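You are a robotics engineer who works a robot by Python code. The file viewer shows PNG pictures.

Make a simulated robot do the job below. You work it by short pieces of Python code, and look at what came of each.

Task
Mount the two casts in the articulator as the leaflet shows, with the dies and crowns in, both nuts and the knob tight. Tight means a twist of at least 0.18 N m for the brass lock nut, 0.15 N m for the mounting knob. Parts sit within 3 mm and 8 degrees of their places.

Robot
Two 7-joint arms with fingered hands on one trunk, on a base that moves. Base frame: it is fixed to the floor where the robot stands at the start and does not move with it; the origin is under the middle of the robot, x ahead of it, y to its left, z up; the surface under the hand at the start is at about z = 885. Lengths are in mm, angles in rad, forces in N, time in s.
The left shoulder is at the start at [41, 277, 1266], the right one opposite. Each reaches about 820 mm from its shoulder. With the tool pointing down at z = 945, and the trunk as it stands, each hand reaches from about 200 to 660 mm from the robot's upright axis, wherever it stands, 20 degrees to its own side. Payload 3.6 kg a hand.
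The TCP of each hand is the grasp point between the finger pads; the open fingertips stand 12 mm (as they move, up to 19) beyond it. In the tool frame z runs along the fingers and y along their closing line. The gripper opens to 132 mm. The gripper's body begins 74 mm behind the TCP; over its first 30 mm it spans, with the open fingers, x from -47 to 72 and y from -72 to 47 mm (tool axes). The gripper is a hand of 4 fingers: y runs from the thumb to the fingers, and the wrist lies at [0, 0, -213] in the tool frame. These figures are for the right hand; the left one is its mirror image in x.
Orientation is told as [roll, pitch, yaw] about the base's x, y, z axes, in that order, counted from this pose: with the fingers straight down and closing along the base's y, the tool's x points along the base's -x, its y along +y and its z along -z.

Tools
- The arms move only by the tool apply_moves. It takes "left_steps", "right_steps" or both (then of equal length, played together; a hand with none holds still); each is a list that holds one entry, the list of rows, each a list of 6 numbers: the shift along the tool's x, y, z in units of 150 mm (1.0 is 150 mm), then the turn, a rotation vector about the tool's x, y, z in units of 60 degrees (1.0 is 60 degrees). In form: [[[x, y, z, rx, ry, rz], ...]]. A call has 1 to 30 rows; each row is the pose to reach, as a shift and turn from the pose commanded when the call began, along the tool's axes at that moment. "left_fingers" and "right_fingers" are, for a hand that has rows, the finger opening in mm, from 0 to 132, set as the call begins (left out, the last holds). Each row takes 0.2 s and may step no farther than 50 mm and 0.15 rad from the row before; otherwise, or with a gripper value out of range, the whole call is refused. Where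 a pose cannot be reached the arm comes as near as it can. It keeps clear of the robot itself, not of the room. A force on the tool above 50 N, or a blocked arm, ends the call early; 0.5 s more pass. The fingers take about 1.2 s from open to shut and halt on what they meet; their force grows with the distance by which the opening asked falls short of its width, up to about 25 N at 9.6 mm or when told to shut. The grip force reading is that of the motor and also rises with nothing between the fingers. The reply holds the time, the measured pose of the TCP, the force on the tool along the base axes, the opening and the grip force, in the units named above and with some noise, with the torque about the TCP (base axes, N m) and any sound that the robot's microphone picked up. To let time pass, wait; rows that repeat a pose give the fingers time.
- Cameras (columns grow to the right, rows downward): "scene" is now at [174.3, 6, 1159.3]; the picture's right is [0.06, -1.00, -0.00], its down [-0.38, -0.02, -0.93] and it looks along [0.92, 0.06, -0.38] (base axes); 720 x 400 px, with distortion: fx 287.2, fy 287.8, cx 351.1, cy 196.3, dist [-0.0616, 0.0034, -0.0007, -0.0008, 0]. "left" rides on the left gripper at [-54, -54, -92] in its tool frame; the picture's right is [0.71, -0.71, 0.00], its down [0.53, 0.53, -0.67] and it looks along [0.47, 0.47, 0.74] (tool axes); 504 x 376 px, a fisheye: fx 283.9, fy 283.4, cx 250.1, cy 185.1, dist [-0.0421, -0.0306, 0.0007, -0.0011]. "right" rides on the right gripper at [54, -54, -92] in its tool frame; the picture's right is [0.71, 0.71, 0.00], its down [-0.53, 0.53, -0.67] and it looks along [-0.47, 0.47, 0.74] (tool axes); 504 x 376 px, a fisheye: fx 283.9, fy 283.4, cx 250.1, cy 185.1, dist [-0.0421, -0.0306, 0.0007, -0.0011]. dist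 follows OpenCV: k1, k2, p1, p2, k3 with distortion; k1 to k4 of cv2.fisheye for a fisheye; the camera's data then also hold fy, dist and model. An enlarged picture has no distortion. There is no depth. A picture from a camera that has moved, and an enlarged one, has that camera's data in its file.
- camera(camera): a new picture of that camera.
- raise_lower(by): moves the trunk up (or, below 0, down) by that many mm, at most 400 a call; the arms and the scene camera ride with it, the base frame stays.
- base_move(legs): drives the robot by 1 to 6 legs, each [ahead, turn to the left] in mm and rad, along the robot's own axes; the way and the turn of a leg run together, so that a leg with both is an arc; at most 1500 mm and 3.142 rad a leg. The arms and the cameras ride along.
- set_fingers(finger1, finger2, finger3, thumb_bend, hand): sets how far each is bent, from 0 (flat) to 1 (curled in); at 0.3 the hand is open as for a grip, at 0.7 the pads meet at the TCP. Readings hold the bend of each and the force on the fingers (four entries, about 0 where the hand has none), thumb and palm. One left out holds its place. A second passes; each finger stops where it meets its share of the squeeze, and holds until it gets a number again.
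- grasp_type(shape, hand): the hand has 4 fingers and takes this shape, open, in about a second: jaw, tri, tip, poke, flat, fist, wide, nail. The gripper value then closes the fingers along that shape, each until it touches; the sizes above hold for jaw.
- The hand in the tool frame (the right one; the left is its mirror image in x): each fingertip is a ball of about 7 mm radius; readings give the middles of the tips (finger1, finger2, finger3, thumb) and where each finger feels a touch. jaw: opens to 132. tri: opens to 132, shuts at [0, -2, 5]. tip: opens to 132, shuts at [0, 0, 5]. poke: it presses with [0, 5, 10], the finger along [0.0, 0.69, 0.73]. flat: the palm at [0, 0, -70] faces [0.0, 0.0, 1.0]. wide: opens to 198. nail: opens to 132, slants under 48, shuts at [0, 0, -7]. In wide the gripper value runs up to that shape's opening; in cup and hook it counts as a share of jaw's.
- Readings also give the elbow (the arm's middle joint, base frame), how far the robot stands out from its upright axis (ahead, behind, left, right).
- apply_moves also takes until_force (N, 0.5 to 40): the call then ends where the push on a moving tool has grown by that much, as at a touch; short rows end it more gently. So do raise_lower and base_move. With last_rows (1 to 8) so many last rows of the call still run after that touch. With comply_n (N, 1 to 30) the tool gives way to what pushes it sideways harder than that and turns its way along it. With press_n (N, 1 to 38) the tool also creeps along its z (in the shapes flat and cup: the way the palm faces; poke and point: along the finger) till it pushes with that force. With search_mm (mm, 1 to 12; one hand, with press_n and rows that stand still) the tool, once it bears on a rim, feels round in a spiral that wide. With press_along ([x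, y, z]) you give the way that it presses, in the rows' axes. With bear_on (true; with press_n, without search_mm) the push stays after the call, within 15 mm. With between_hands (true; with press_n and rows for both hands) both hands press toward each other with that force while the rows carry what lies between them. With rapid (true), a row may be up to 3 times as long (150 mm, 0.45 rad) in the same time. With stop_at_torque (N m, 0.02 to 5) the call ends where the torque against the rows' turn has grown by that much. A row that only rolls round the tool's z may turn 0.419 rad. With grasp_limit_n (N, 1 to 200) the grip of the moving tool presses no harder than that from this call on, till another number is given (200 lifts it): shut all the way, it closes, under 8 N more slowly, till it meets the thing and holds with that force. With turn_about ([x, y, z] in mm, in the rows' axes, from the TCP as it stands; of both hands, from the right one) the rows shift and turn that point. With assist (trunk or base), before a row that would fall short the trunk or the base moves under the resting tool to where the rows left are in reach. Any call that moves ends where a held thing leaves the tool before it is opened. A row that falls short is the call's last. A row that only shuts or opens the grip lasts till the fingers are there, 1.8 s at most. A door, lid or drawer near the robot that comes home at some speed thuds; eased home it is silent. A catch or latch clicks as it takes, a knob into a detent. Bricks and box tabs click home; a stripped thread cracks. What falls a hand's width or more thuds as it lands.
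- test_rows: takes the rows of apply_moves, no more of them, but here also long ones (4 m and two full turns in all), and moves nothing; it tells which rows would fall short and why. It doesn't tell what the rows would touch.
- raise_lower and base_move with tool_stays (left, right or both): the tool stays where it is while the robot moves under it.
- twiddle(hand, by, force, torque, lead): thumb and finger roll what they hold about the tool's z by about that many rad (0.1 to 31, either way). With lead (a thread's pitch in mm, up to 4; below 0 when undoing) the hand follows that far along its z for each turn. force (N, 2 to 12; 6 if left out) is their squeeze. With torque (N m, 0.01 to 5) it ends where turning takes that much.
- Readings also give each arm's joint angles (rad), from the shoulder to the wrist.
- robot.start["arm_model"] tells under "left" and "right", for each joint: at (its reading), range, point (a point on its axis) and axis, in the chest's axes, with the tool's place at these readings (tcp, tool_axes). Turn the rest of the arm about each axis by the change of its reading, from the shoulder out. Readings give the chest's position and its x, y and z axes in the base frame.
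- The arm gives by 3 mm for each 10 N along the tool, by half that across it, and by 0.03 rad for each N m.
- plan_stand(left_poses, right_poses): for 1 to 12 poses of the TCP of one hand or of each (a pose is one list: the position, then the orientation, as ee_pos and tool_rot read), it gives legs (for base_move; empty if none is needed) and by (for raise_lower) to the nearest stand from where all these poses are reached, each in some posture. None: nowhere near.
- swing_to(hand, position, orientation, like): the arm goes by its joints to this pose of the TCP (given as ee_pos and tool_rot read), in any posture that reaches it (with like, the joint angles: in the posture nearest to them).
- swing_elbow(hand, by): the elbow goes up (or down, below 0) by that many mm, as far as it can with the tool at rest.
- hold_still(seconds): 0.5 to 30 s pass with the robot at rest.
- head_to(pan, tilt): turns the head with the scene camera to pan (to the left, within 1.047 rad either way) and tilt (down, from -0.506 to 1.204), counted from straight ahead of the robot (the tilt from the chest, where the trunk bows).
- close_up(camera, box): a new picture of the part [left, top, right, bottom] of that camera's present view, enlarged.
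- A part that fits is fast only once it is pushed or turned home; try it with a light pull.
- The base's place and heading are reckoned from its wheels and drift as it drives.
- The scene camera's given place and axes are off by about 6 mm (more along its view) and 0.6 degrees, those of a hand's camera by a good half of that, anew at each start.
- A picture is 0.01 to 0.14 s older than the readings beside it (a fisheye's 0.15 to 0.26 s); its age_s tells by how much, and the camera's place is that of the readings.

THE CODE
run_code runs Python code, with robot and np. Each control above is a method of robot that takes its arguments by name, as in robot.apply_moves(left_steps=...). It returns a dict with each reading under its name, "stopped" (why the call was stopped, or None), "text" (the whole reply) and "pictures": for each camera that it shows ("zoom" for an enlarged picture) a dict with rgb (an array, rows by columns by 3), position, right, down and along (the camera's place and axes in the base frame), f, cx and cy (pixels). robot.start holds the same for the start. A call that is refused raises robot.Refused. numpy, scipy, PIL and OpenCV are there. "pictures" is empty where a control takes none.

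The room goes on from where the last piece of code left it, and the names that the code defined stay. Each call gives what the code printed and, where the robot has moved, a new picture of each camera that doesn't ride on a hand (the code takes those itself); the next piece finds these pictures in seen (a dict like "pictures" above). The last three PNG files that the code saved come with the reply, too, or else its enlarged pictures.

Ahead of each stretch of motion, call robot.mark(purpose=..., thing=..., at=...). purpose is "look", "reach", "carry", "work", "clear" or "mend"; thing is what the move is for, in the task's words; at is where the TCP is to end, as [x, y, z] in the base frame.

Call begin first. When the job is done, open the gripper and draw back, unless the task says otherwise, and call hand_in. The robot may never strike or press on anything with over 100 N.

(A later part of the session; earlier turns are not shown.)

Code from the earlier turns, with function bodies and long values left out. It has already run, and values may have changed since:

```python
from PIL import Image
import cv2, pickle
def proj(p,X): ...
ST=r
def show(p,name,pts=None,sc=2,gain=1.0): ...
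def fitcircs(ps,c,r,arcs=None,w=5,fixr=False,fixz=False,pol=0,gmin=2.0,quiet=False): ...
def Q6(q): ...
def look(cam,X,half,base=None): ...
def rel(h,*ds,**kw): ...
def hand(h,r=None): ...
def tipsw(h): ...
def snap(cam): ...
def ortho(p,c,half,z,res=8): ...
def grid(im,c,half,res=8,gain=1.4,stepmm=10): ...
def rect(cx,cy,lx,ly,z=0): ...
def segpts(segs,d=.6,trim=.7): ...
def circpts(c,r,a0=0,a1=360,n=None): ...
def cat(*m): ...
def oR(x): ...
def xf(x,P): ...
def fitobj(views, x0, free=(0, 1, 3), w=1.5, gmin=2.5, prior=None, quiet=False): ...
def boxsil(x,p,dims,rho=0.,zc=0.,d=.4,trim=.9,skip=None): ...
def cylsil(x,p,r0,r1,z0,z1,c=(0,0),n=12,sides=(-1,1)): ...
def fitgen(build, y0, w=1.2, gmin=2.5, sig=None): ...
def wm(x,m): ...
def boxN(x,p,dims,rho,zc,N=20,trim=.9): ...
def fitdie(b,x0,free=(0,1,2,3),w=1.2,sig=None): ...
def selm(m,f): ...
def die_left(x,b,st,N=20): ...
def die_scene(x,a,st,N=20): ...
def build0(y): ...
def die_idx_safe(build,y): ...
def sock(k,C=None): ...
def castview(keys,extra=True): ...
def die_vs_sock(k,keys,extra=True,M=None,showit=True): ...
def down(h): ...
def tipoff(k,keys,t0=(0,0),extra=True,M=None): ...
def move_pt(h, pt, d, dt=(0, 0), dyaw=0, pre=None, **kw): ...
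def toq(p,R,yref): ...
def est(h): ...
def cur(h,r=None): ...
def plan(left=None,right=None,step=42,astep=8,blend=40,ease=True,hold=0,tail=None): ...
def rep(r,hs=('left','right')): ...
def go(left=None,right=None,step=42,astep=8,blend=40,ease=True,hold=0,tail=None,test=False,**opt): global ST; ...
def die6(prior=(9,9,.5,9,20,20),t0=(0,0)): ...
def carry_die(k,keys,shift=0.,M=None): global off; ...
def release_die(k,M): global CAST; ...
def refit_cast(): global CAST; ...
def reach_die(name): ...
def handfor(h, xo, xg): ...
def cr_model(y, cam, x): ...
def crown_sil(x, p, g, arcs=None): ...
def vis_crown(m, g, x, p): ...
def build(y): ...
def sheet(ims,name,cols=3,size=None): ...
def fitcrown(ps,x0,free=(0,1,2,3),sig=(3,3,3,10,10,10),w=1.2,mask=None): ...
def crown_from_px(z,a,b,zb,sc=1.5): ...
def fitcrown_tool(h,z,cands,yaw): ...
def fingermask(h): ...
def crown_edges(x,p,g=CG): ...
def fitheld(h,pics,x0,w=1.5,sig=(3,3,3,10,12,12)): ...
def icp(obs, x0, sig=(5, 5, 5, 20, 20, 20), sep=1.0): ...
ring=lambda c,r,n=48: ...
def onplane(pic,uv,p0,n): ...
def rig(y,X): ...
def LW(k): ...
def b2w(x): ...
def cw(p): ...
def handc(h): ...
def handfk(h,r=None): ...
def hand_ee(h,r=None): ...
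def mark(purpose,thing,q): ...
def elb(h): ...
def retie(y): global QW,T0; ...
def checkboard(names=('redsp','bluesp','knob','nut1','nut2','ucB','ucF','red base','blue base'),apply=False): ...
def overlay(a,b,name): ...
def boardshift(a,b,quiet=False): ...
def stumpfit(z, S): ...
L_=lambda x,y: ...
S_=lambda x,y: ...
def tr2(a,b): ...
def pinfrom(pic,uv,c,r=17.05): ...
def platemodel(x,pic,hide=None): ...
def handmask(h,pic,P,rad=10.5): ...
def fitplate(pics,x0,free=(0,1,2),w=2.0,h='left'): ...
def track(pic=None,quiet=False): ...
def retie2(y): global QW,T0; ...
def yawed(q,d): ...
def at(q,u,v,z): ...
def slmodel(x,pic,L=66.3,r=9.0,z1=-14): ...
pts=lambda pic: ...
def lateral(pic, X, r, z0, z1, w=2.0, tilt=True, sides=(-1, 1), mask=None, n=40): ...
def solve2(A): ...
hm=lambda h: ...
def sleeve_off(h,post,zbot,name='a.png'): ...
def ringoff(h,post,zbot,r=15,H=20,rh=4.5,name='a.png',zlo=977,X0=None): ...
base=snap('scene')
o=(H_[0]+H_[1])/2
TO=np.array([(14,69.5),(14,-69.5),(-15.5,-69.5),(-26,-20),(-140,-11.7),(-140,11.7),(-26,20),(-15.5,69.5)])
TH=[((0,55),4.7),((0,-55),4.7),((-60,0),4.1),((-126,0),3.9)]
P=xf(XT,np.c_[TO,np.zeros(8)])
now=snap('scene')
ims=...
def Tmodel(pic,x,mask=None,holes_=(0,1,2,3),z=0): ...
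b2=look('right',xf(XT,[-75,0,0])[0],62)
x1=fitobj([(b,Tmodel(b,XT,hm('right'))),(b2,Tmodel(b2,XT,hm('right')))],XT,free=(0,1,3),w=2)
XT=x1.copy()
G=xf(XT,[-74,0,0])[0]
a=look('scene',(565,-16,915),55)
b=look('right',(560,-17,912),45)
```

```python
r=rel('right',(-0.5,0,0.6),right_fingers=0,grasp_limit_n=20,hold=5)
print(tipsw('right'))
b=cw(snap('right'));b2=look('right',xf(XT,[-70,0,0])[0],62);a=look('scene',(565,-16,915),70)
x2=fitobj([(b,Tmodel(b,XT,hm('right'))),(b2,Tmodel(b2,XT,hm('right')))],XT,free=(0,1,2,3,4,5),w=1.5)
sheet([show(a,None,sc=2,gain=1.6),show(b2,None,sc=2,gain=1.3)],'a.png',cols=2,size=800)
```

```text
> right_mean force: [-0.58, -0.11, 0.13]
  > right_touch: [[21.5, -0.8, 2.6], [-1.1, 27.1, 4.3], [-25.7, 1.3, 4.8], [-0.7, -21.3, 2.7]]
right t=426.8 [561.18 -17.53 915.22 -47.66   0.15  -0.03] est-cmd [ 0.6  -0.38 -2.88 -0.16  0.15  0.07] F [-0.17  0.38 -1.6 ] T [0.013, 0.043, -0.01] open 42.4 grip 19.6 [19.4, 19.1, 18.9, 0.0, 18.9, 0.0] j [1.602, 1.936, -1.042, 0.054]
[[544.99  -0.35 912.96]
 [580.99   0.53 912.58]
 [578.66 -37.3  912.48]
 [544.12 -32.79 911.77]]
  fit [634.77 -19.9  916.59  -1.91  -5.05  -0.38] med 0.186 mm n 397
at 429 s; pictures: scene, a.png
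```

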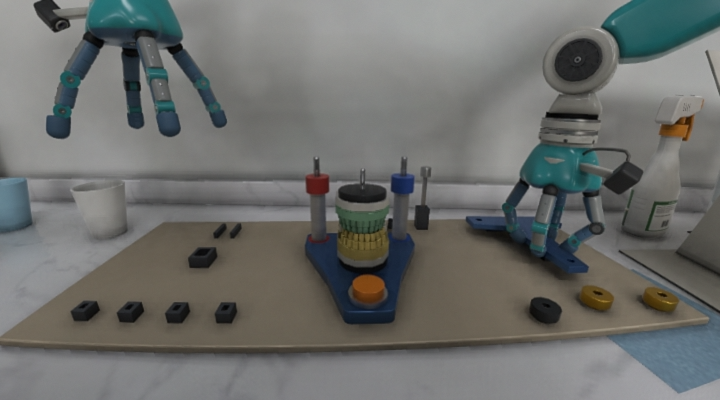

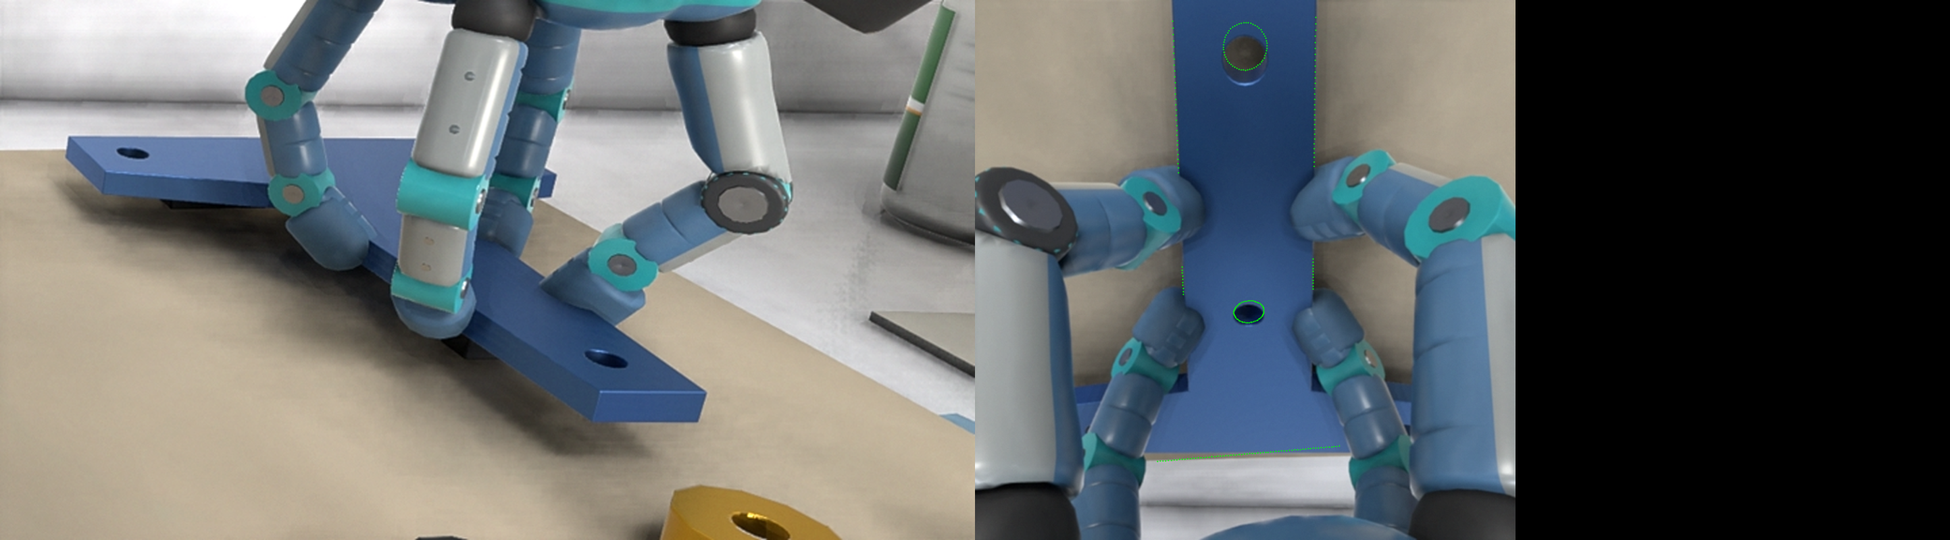

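```python
sc=snap('scene');b0=snap('right');a=look('scene',(570,-16,915),80,sc);b=cw(b0)
track(sc)
a=cw(a['raw']);b=cw(b0)
def Tscene(x):
    m=[segpts([((14,69.5,0),(14,20,0)),((14,69.5,0),(-15.5,69.5,0)),((-15.5,69.5,0),(-22,40,0)),((-140,-11.7,0),(-140,11.7,0)),((-140,-11.7,0),(-112,-13.7,0)),((-140,11.7,-10),(-112,13.7,-10)),((-140,-11.7,-10),(-140,11.7,-10)),((-15.5,69.5,-10),(-20,50,-10))],d=1,trim=1.5),circpts((0,55,0),4.7),circpts((-126,0,0),3.9)]
    return cat(*m)
x0=XT.copy()
x0=fitobj([(a,Tscene(x0))],x0,free=(0,1,3),w=3)
x2=fitobj([(a,Tscene(x0)),(b,Tmodel(b,x0,hm('right')))],x0,free=(0,1,2,3,4,5),w=2)
a.pop('_ov');b.pop('_ov')
x2=fitobj([(a,Tscene(x2)),(b,Tmodel(b,x2,hm('right')))],x2,free=(0,1,2,3,4,5),w=1)
sheet([show(a,None,sc=2,gain=1.6),show(b,None,sc=2,gain=1.3)],'a.png',cols=2,size=950)
print(est('right'))
```

```text
board step [ 2.42 -1.37  0.45] 12 total [21.66 -7.93] 3.62 deg
  fit [636.01 -20.36 913.8   -1.71   0.     0.  ] med 0.141 mm n 287
  fit [633.43 -19.64 916.4   -2.47  -1.8   -0.55] med 0.189 mm n 574
  fit [633.43 -19.62 916.4   -2.47  -1.8   -0.55] med 0.178 mm n 575
[556.87 -16.34 915.22 -48.11   0.15  -0.03]
at 430 s; pictures: a.png
```

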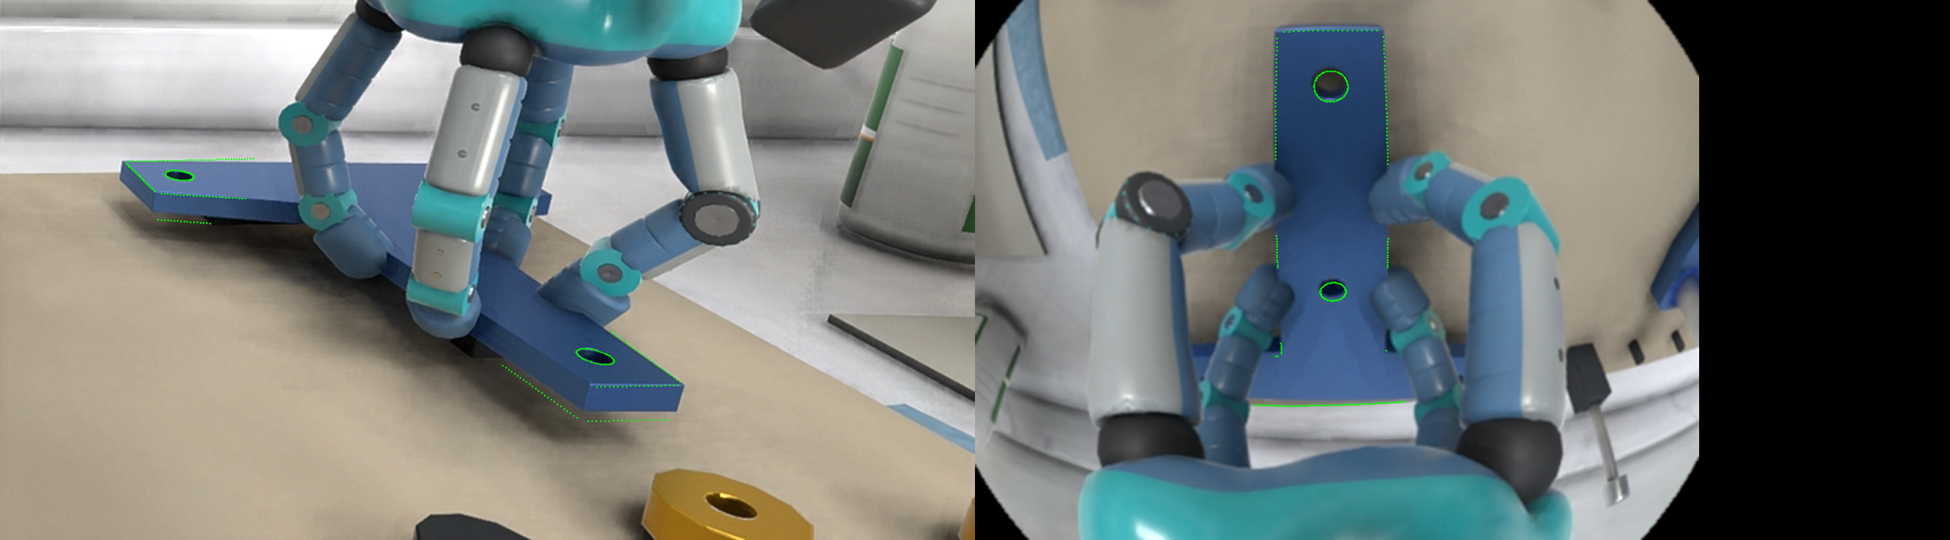

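```python
TT=7.0
def Tscene(x):
    m=[segpts([((14,69.5,0),(14,20,0)),((14,69.5,0),(-15.5,69.5,0)),((-15.5,69.5,0),(-22,40,0)),((-140,-11.7,0),(-140,11.7,0)),((-140,-11.7,0),(-112,-13.7,0)),((-140,11.7,-TT),(-112,13.7,-TT)),((-140,-11.7,-TT),(-140,11.7,-TT)),((-15.5,69.5,-TT),(-20,50,-TT))],d=1,trim=1.5),circpts((0,55,0),4.7),circpts((-126,0,0),3.9)]
    return cat(*m)
mark('carry','upper arm',(520,223.5,1003))
p0=hand('right')[0].copy()
r=rel('right',(0,0,25),step=7,hold=2)
sc=snap('scene');b0=snap('right');a=look('scene',(570,-16,935),80,sc);b=cw(b0)
x0=x2.copy();x0[:3]+=hand('right')[0]-p0;x0[4:]=0;x0[2]-=1
x3=fitobj([(a,Tscene(x0)),(b,Tmodel(b,x0,hm('right')))],x0,free=(0,1,2,3,4,5),w=3)
a.pop('_ov');b.pop('_ov')
x3=fitobj([(a,Tscene(x3)),(b,Tmodel(b,x3,hm('right')))],x3,free=(0,1,2,3,4,5),w=1)
print(tipsw('right'))
sheet([show(a,None,sc=2,gain=1.6),show(b,None,sc=2,gain=1.3)],'a.png',cols=2,size=950)
```

```text
> right_mean force: [0.05, 0.29, -2.12]
  > right_touch: [[22.8, -0.4, 3.8], [-0.7, 26.9, 5.6], [-26.9, 1.2, 6.1], [0.3, -21.4, 3.2]]
right t=431.6 [556.53 -15.07 941.12 -48.09   0.09  -0.01] est-cmd [ 0.26  0.88 -1.98 -0.14  0.09  0.09] F [-0.85 -0.35 -2.4 ] T [0.006, 0.082, 0.02] open 41.8 grip 19.4 [19.5, 19.7, 19.8, 0.0, 19.0, 0.0] j [1.618, 1.957, -1.094, 0.049]
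  fit [631.9  -18.52 940.64  -2.49   0.47   0.39] med 0.175 mm n 624
  fit [631.89 -18.53 940.64  -2.5    0.46   0.38] med 0.168 mm n 624
[[540.47   2.23 938.84]
 [576.22   2.07 937.55]
 [573.84 -34.2  937.09]
 [539.36 -30.22 937.69]]
at 432 s; pictures: scene, a.png
```

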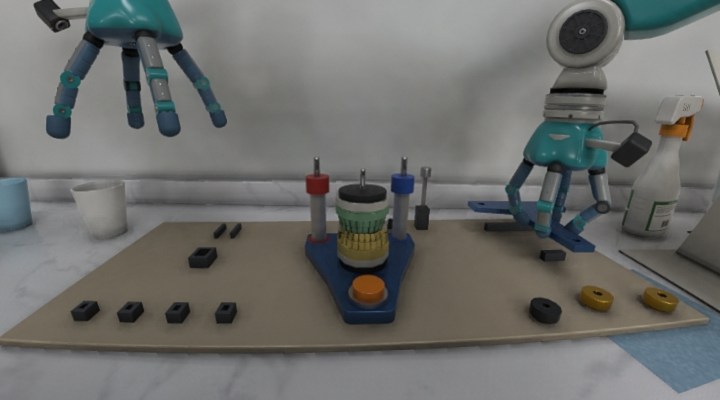

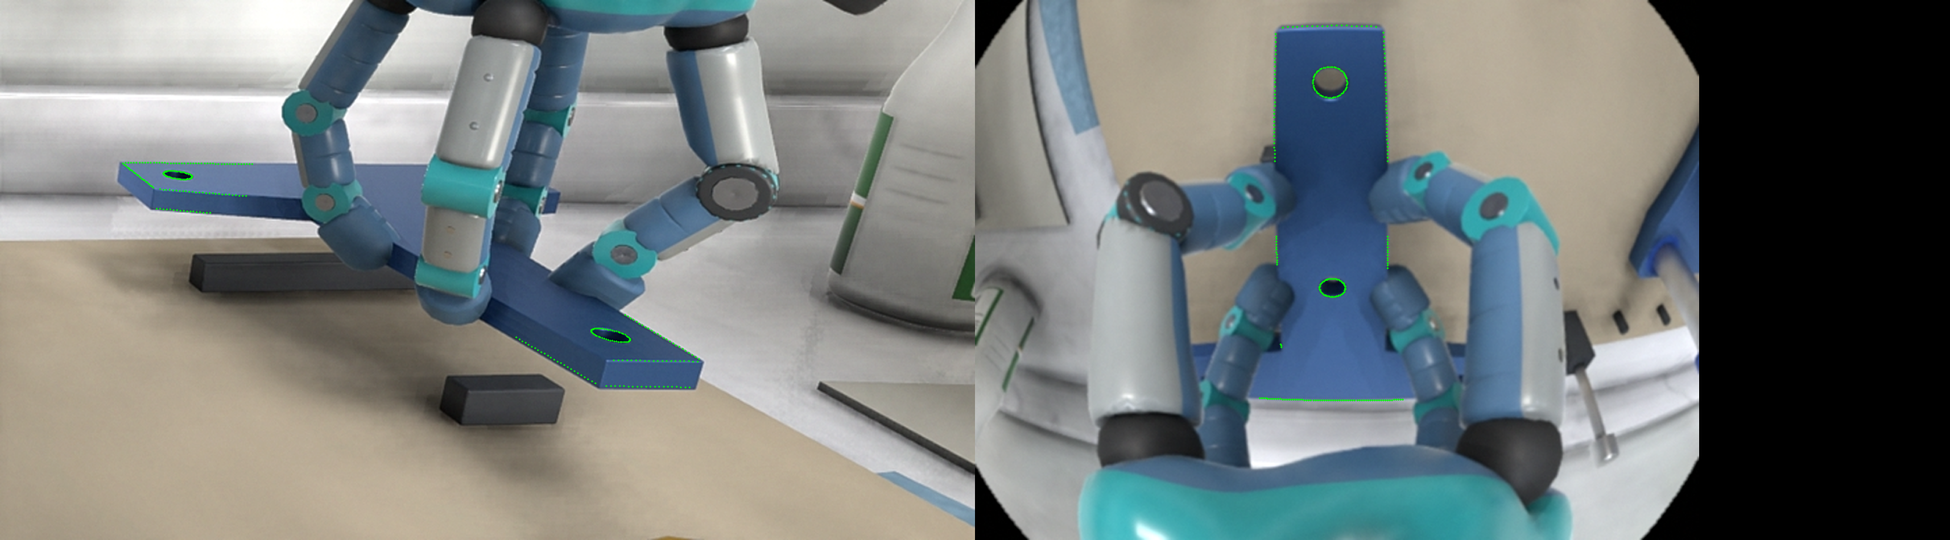

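```python
p,R=hand('right');TREL=(R.T@(x3[:3]-p),R.T@oR(x3))
def Tpose():
    p,R=hand('right');Rt=R@TREL[1];t=p+R@TREL[0]
    yw=np.degrees(np.arctan2(Rt[1,0],Rt[0,0]));n=Rt[:,2]
    return np.array([*t,yw,np.degrees(-np.arcsin(n[1])),np.degrees(np.arcsin(n[0]))])
print(Tpose(),x3)
g=handfor('right',x3,Q6((594.3,223.2,1032.5,-0.3,0,0)));print(g)
q=cur('right')
r=go(right=[at(q,q[0]-5,q[1]+12,1025),at(g,535,80,1052),at(g,g[0],g[1]-25,1050),g],step=22,blend=25,hold=2)
sc=snap('scene');bl=snap('left');br=snap('right')
a=look('scene',(560,224,1020),78,sc);l=look('left',(594,279,1020),40,bl);b=cw(br)
print(Tpose(),elb('right'))
sheet([show(a,None,sc=2,gain=1.5),show(l,None,sc=2,gain=1.3),show(b,None,sc=2,gain=1.3)],'a.png',cols=2,size=900)
```

```text
[631.89 -18.53 940.64  -2.5    0.46   0.38] [631.89 -18.53 940.64  -2.5    0.46   0.38]
[ 518.87  223.77 1032.44  -45.89   -0.36   -0.41]
  > right_mean force: [0.01, 0.17, -2.23]
  > right_touch: [[22.1, -1.3, 4.0], [-1.1, 27.1, 4.8], [-25.5, 0.6, 4.6], [0.0, -21.9, 3.0]]
right t=435.6 [ 518.6   222.63 1030.15  -46.02   -0.08   -0.41] est-cmd [-0.27 -1.14 -2.29 -0.14  0.28  0.  ] F [-0.43  0.74 -1.7 ] T [0.026, 0.086, 0.01] open 41.8 grip 19.4 [19.3, 20.1, 20.1, 0.0, 19.0, 0.0] j [1.447, 2.169, -1.236, 0.367]
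[ 594.03  221.88 1030.2    -0.43    0.28    0.  ] [ 374.61  -17.4  1325.2 ]
at 436 s; pictures: scene, a.png
```

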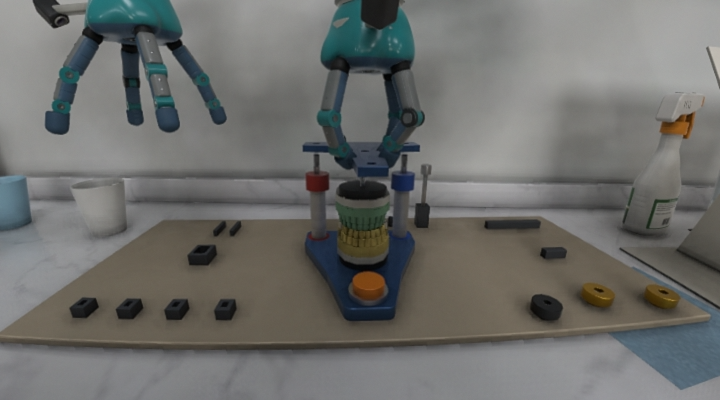

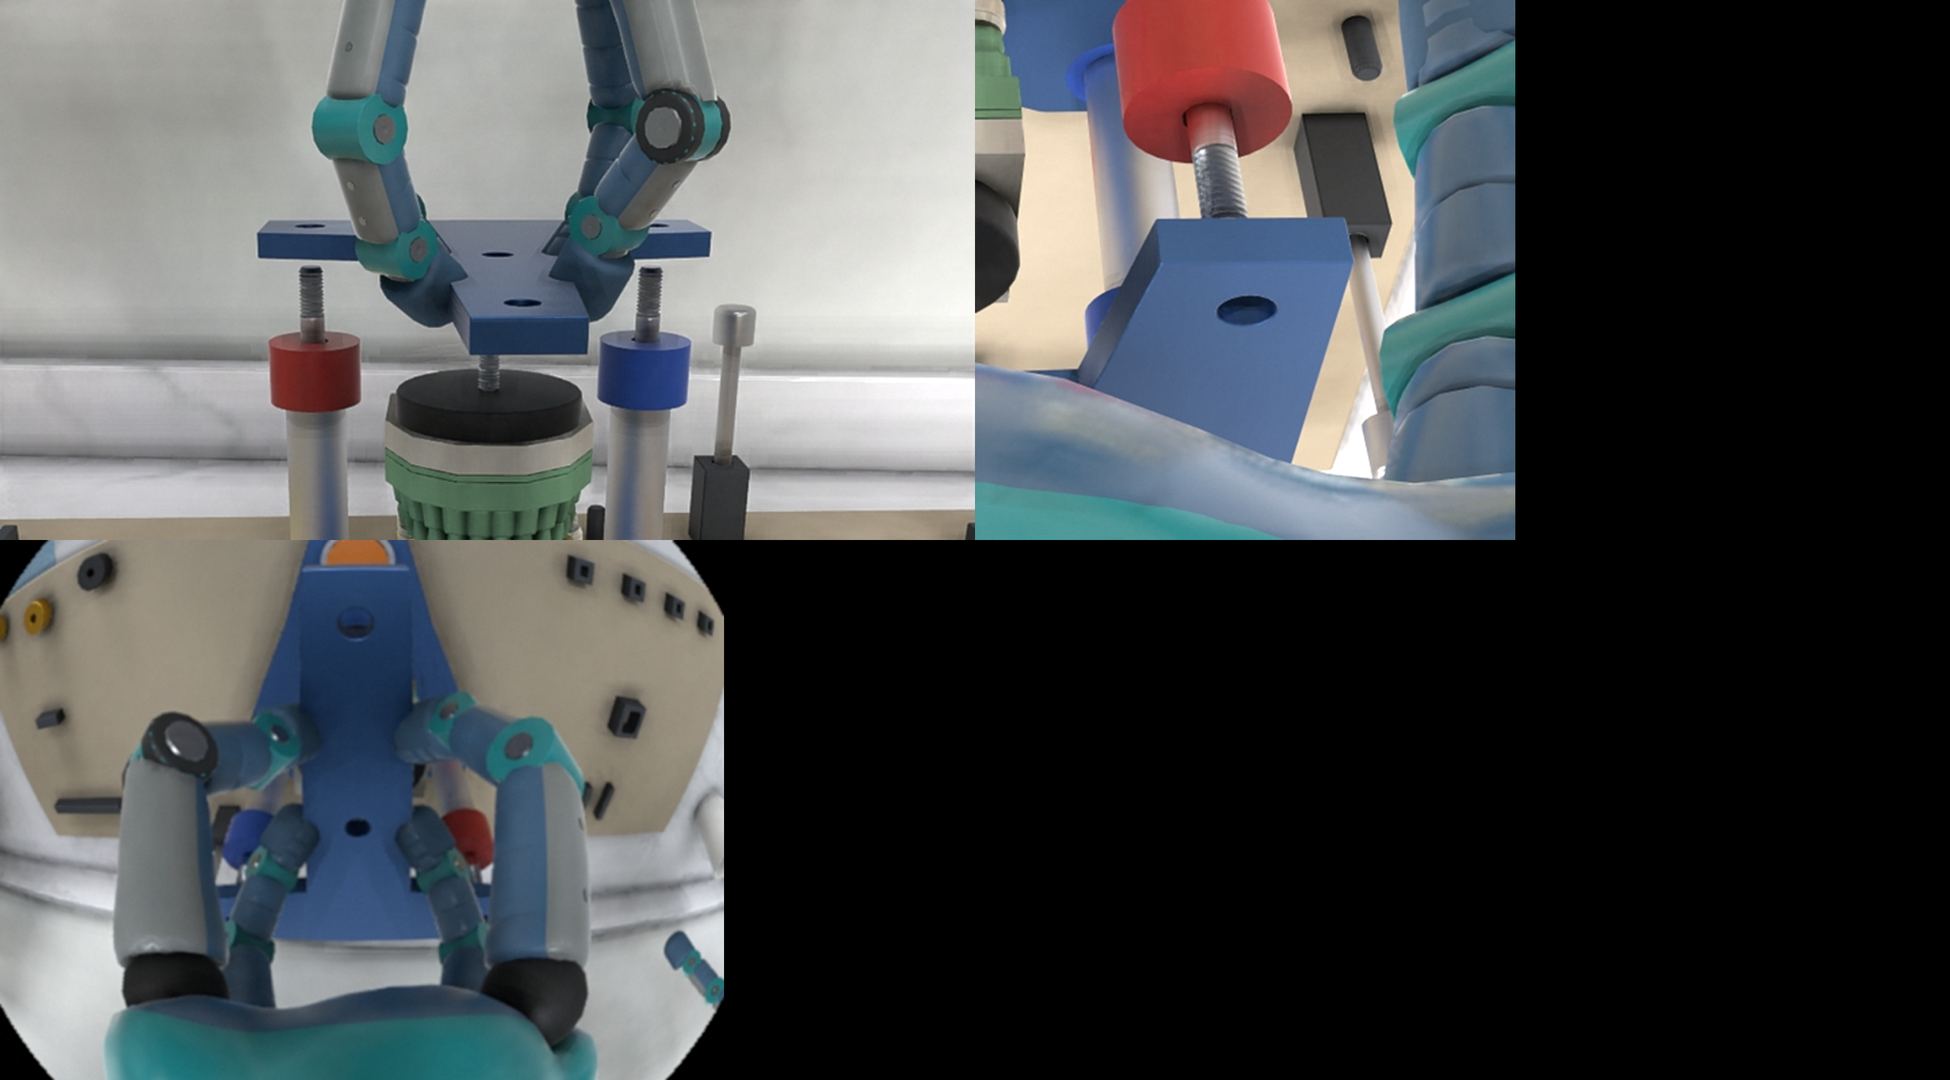

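```python
def Toff(name='a.png'):
    sc=snap('scene');bl=snap('left');x0=Tpose();zt=x0[2]
    zs=look('scene',(560,223,zt-15),45,sc);l=look('left',(596,279,zt-12),30,bl)
    zr=look('scene',(594,278,zt-14),24,sc);zb=look('scene',(594,168,zt-14),24,sc)
    def wing(s): return cat(segpts([((-15.5,s*69.5,0),(-15.5,s*69.5,-TT)),((-15.5,s*69.5,0),(-18.5,s*55,0)),((-15.5,s*69.5,-TT),(-18.5,s*55,-TT)),((14,s*69.5,0),(14,s*55,0))],d=.3,trim=.8),*([circpts((0,55,0),4.7)] if s>0 else []))
    st=cat(segpts([((-140,11.7,0),(-140,11.7,-TT)),((-140,-11.7,0),(-140,-11.7,-TT)),((-140,-11.7,0),(-140,11.7,0)),((-140,-11.7,-TT),(-140,11.7,-TT))],d=.3,trim=.8),circpts((-126,0,0),3.9),circpts((-60,0,0),4.1))
    xs=fitobj([(zr,wing(1)),(zb,wing(-1)),(zs,st)],x0,free=(1,2,3,4,5),w=2)
    lw=cat(segpts([((-15.5,69.5,0),(-15.5,69.5,-TT)),((14,69.5,0),(14,69.5,-TT)),((-15.5,69.5,0),(14,69.5,0)),((-15.5,69.5,-TT),(14,69.5,-TT)),((14,69.5,0),(14,35,0)),((-15.5,69.5,0),(-21,43.5,0))],d=.4,trim=.8),circpts((0,55,0),4.7))
    xl=xs.copy();xl[0]+=DL;xl=fitobj([(l,lw)],xl,free=(0,2),w=3.5)
    out={}
    Hl=xf(xs,[0,55,-TT])[0];Hr=xf(xs,[0,-55,-TT])[0];Hm=xf(xs,[-60,0,-TT])[0];Hll=xf(xl,[0,55,-TT])[0]
    z1=min(1013,zt-TT-4)
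    r1=lateral(zr,Hl,3.7,995,z1,tilt=False,w=2.5);r2=lateral(l,Hll,3.7,995.5,min(1012,zt-TT-9),tilt=False,w=2.5);b1=lateral(zb,Hr,3.7,995,z1,tilt=False,w=2.5)
    try: s1=lateral(zs,Hm,2.7,995,min(1010,zt-TT-19),tilt=False,w=2)[1]
    except Exception: s1=np.nan
    d=solve2([r1,r2]);print('red post - hole',d,'| lateral: red %.2f blue %.2f stud %.2f'%(r1[1],b1[1],s1),'| T',xs,'left du %.2f'%(xl[0]-xs[0]))
    sheet([show(zr,None,sc=2,gain=1.5),show(zb,None,sc=2,gain=1.5),show(zs,None,sc=2,gain=1.5),show(l,None,sc=2,gain=1.3)],name,cols=2,size=900)
    return d,r1[1],b1[1],s1,xs
DL=4.0
res=Toff()
```

```text
fit [ 594.03  222.59 1031.33   -0.4    -0.24   -0.51] med 0.067 mm n 498
  fit [ 596.22  222.59 1030.58   -0.4    -0.24   -0.51] med 0.057 mm n 259
  fit [ 0.16 -0.   -0.21] med 0.067 n 81
  fit [-2.08  0.    0.23] med 0.026 n 81
  fit [-0.1   0.   -0.15] med 0.112 n 79
  fit [1.79 0.   0.13] med 0.079 n 76
red post - hole [-2.12 -0.  ] | lateral: red 0.16 blue -0.10 stud 1.79 | T [ 594.03  222.59 1031.33   -0.4    -0.24   -0.51] left du 2.19
at 436 s; pictures: a.png
```

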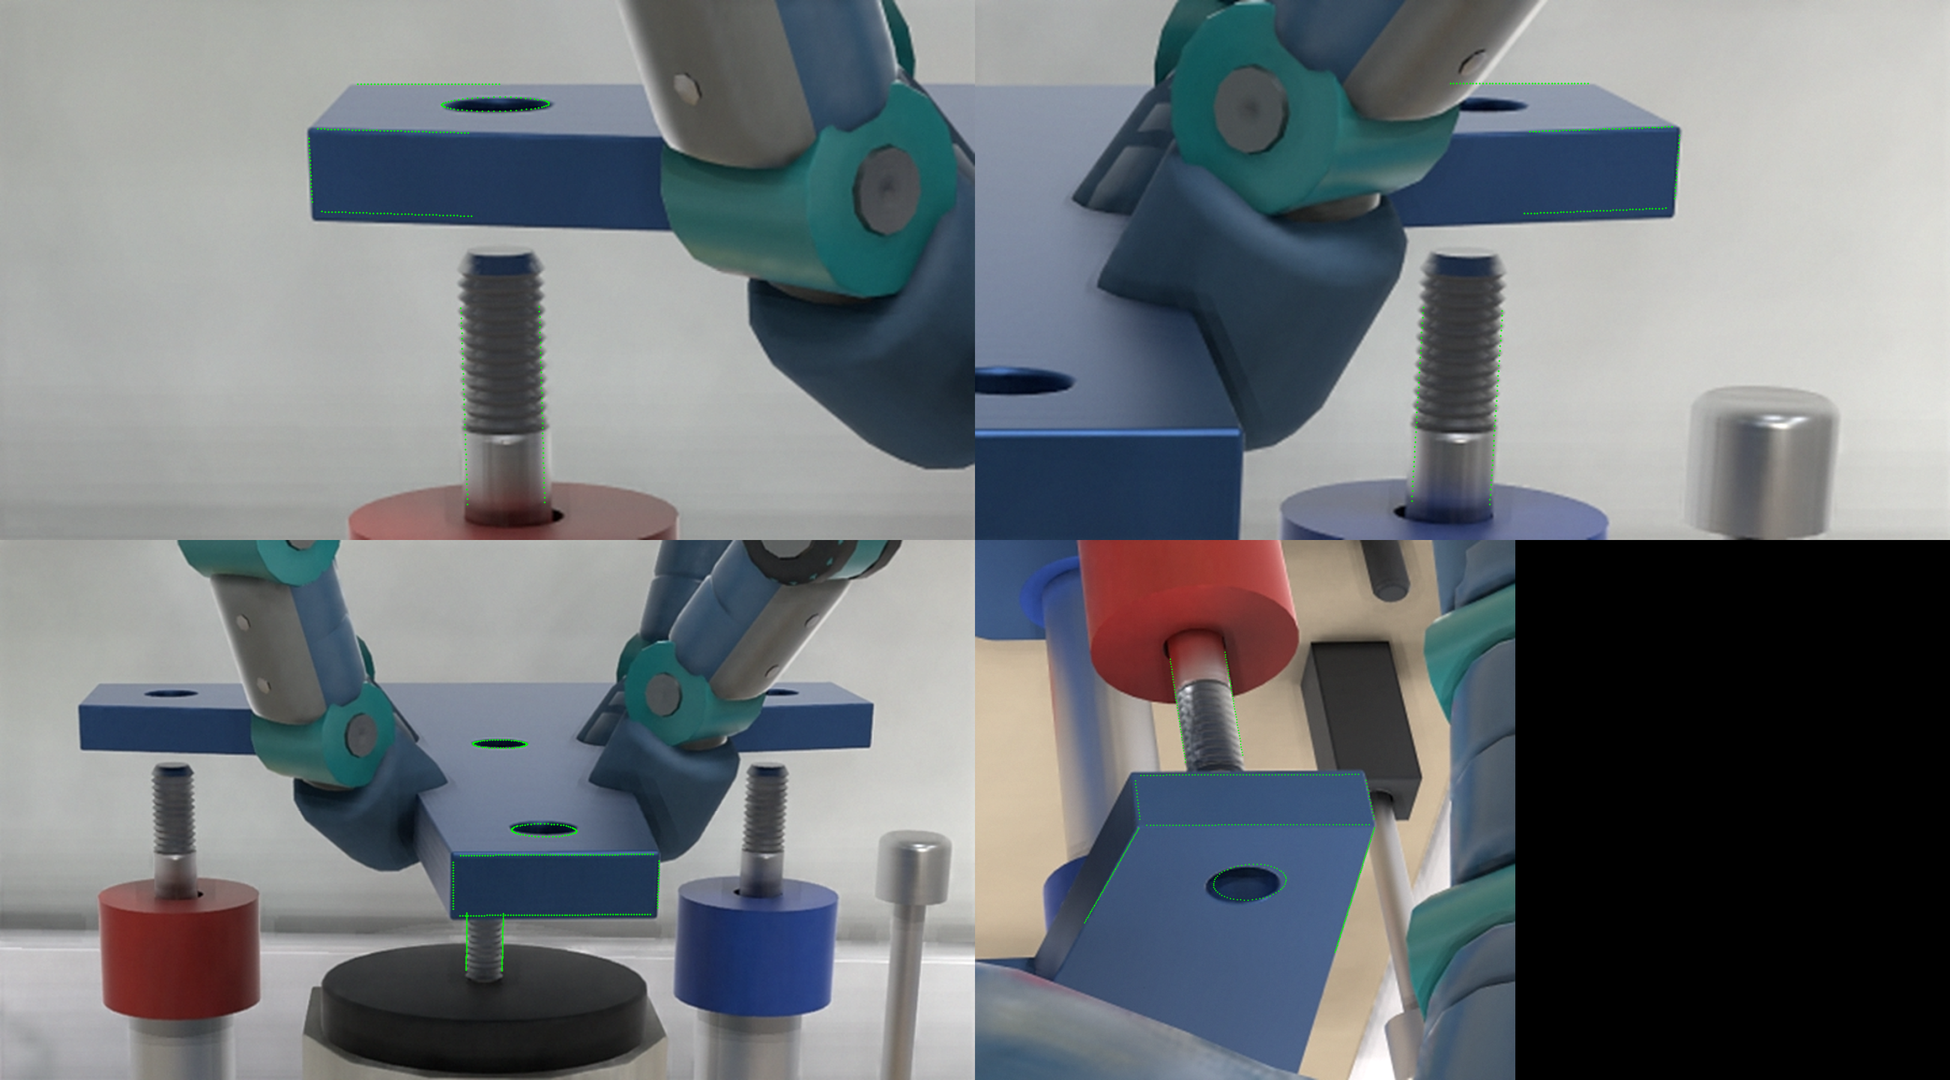

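```python
TT=7.8
TO[:]=np.array([(14.8,69.6),(14.8,-69.6),(-14.8,-69.6),(-26,-20),(-140,-11.7),(-140,11.7),(-26,20),(-14.8,69.6)])
sc=snap('scene');zp=look('scene',(467,225,915),40,sc);zc=look('scene',(533,225,985),40,sc)
pk=fitcircs([zp],(468,225.3,921.3),14,w=12,fixz=True)
pl=lateral(zc,(533.5,225,990),26,987,991.5,tilt=False,w=2.5);print('plate lateral',pl)
l=look('left',(533,225,995),42)
pl2=lateral(l,(535.5,225,990),26,987,992,tilt=False,w=3.5);print('plate left',pl2)
st2=lateral(l,(535.5,225,1000),2.8,996,1008,tilt=False,w=2.5);print('stud left',st2)
sheet([show(zp,None,sc=2,gain=1.5),show(zc,None,sc=2,gain=1.5),show(l,None,sc=2,gain=1.3)],'a.png',cols=2,size=900)
```

```text
circle [467.55 223.14 921.3 ] r 14.97 med 0.31 n 120
  fit [ 0.07 -0.    1.63] med 0.200 n 61
plate lateral (array([0.08, 1.  ]), np.float64(0.06955136281905261), np.float64(-5.737051157065363e-07))
  fit [-0.21  0.    0.78] med 0.045 n 83
plate left (array([ 1.  , -0.04]), np.float64(-0.2092638847296682), np.float64(1.460243895487707e-06))
  fit [1.05 0.   0.15] med 0.038 n 82
stud left (array([ 1.  , -0.04]), np.float64(1.0454714299765), np.float64(3.231835878656038e-06))
at 436 s; pictures: a.png
```

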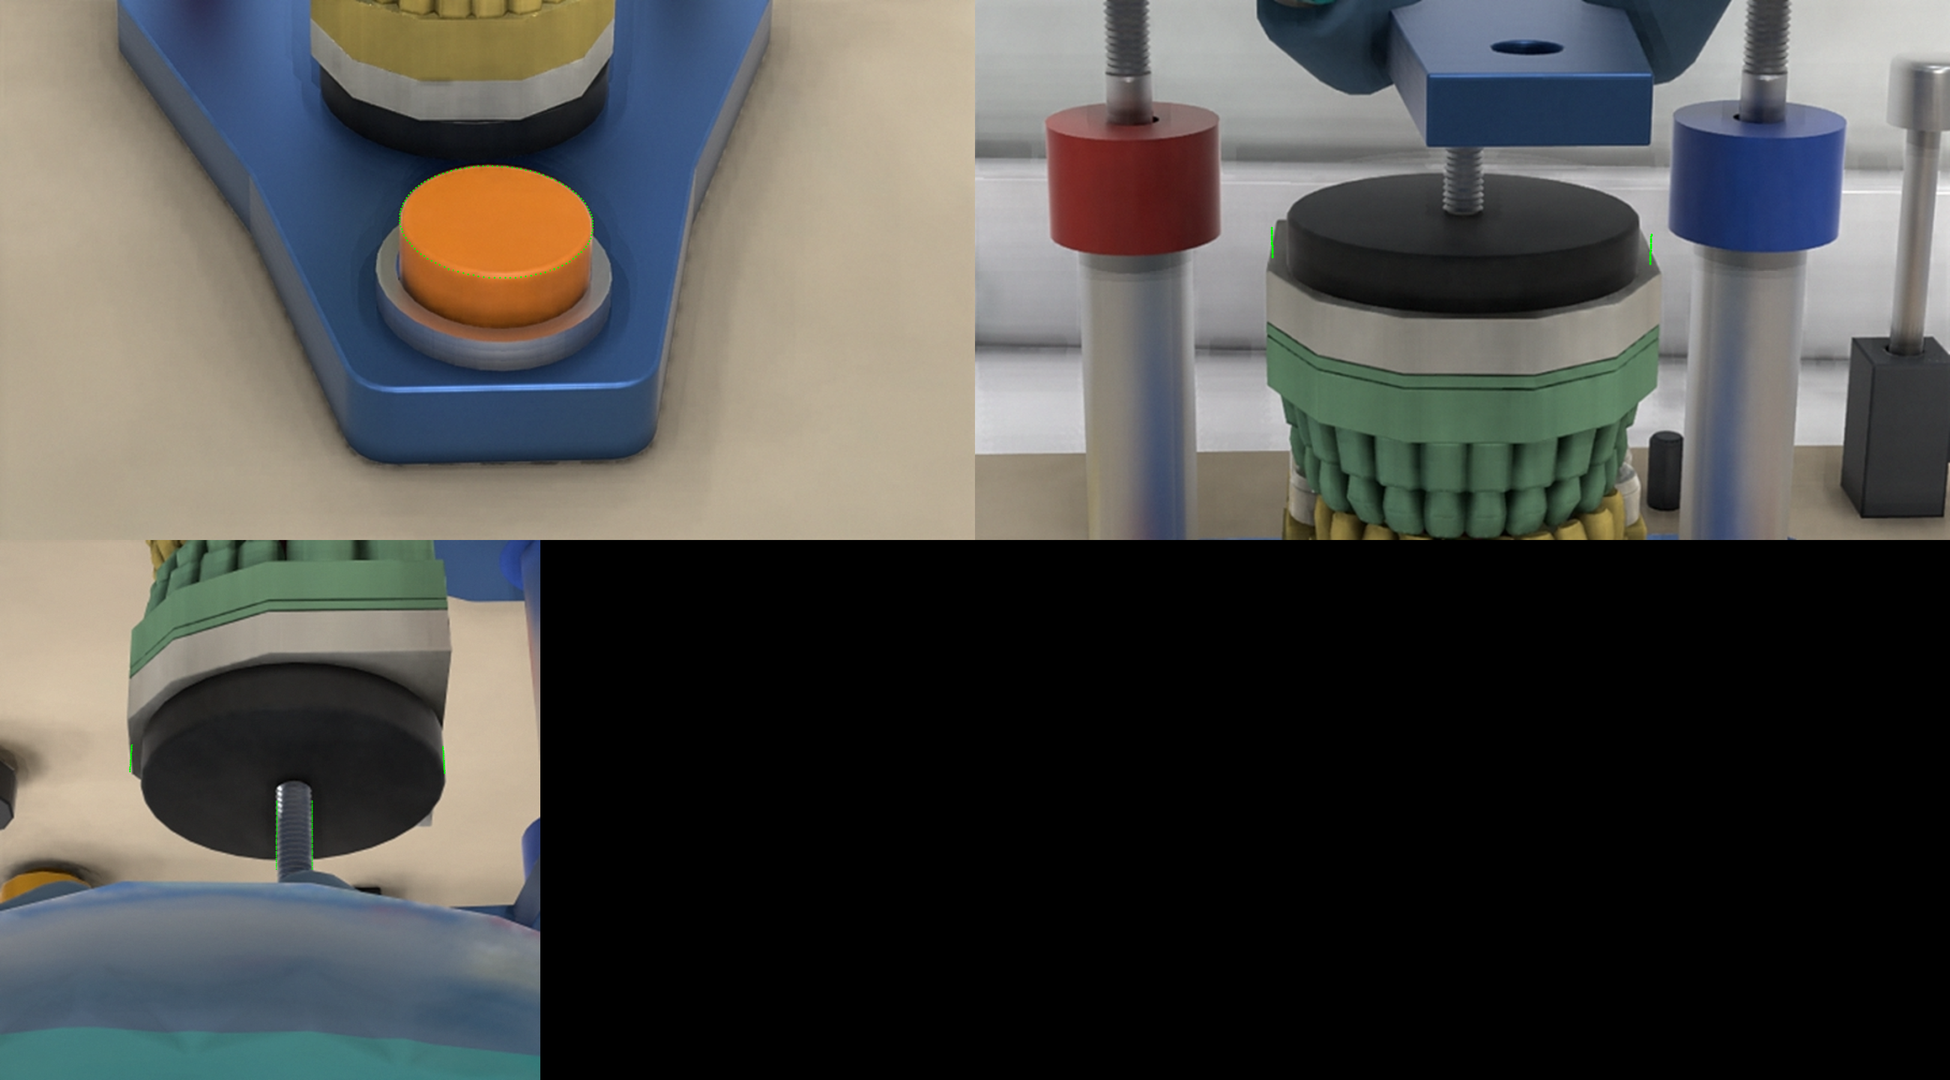

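```python
sc=snap('scene');track(sc)
zc=look('scene',(533,224,955),48,sc);l=look('left',(533,224,955),52)
Image.fromarray(show(zc,None,sc=2,gain=1.6)).save('a.png')
Image.fromarray(show(l,None,sc=3,gain=1.3)[::-1,::-1]).save('b.png')
import os;print([f for f in sorted(os.listdir('.')) if not f[0].isdigit()][:80])
```

```text
board step [ 0.14 -0.06  0.03] 11 total [21.81 -7.98] 3.65 deg
['.link', '.mark', '.new', '.shown', 'a.png', 'b.png', 'c.png', 'l1.png', 'l2.png', 'l3.png', 'l4.png', 'l5.png', 'l6.png', 'l7.png', 'l8.png', 'leaf.png', 'now.json', 'pics', 'printed.txt']
at 436 s; pictures: a.png, b.png
```

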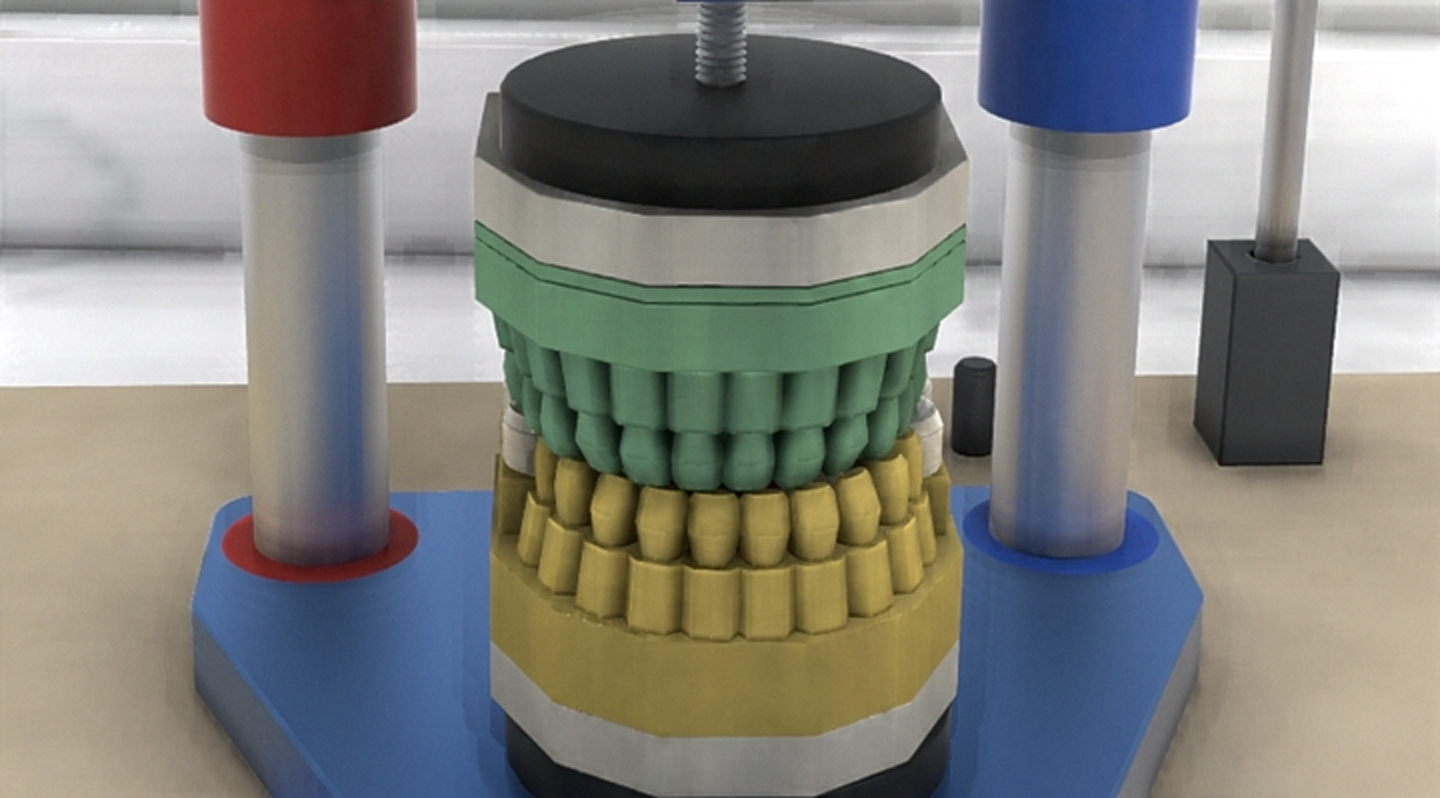

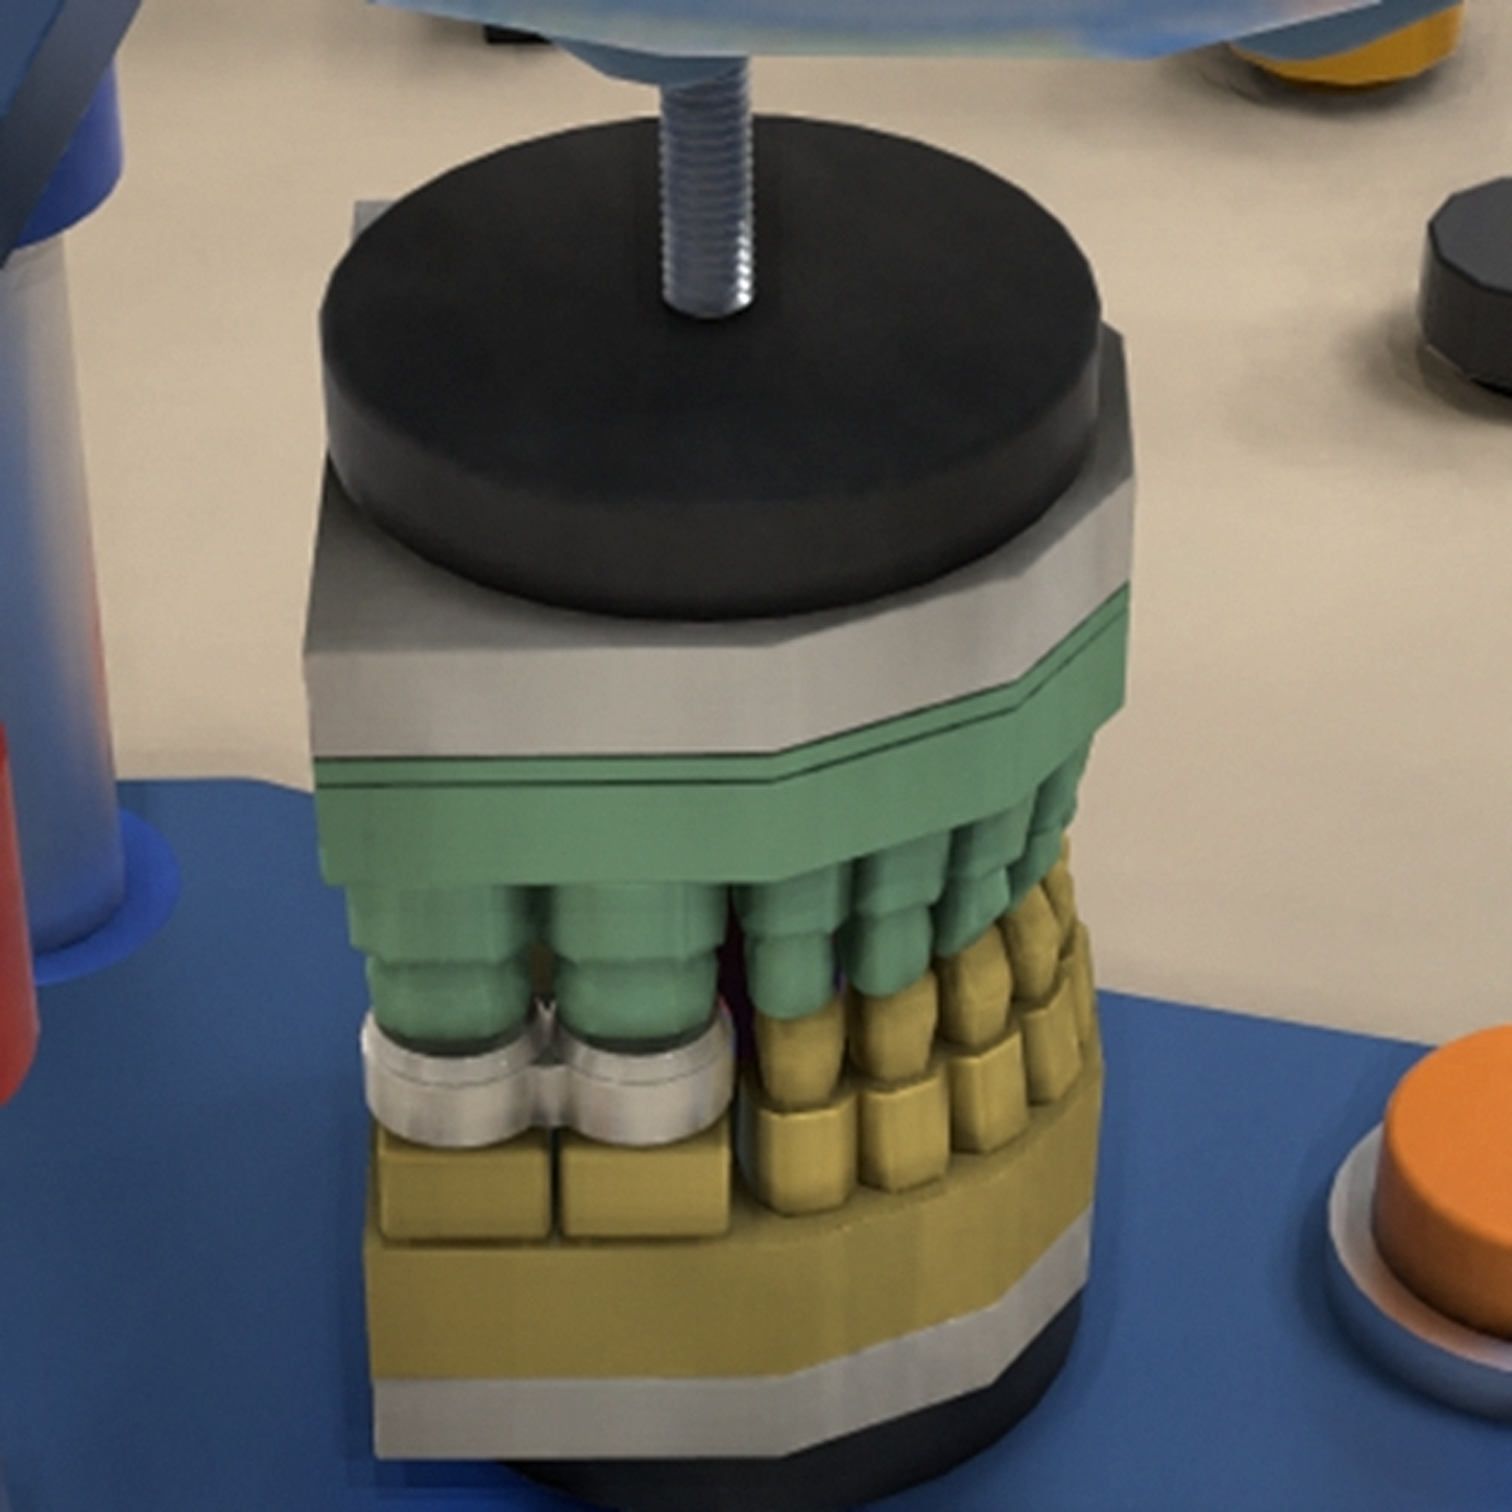

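```python
DL=2.2
r=rel('right',(-1.0,0.6,-4,0,0.1,0.3),step=2.5,hold=2)
res=Toff()
```

```text
> right_mean force: [0.1, -0.35, -1.76]
  > right_touch: [[22.3, -0.3, 4.2], [-0.8, 26.8, 3.7], [-25.7, 1.0, 4.5], [0.3, -22.3, 2.5]]
right t=436.9 [ 516.91  222.86 1026.87  -46.11   -0.1    -0.23] est-cmd [-0.81 -1.58 -1.57 -0.18  0.15 -0.12] F [ 0.07 -0.39 -2.7 ] T [0.01, 0.063, 0.02] open 41.6 grip 20.1 [19.4, 20.1, 20.0, 0.0, 19.0, 0.0] j [1.45, 2.166, -1.232, 0.37]
  fit [ 592.34  222.79 1027.68   -0.53   -0.51   -0.23] med 0.053 mm n 643
  fit [ 595.05  222.79 1027.23   -0.53   -0.51   -0.23] med 0.075 mm n 324
  fit [-0.03 -0.   -0.18] med 0.061 n 83
  fit [-1.29  0.    0.22] med 0.029 n 81
  fit [ 0.12  0.   -0.12] med 0.078 n 76
  fit [ 1.74 -0.    0.15] med 0.024 n 67
red post - hole [-1.29 -0.13] | lateral: red -0.03 blue 0.12 stud 1.74 | T [ 592.34  222.79 1027.68   -0.53   -0.51   -0.23] left du 2.71
at 437 s; pictures: scene, a.png
```

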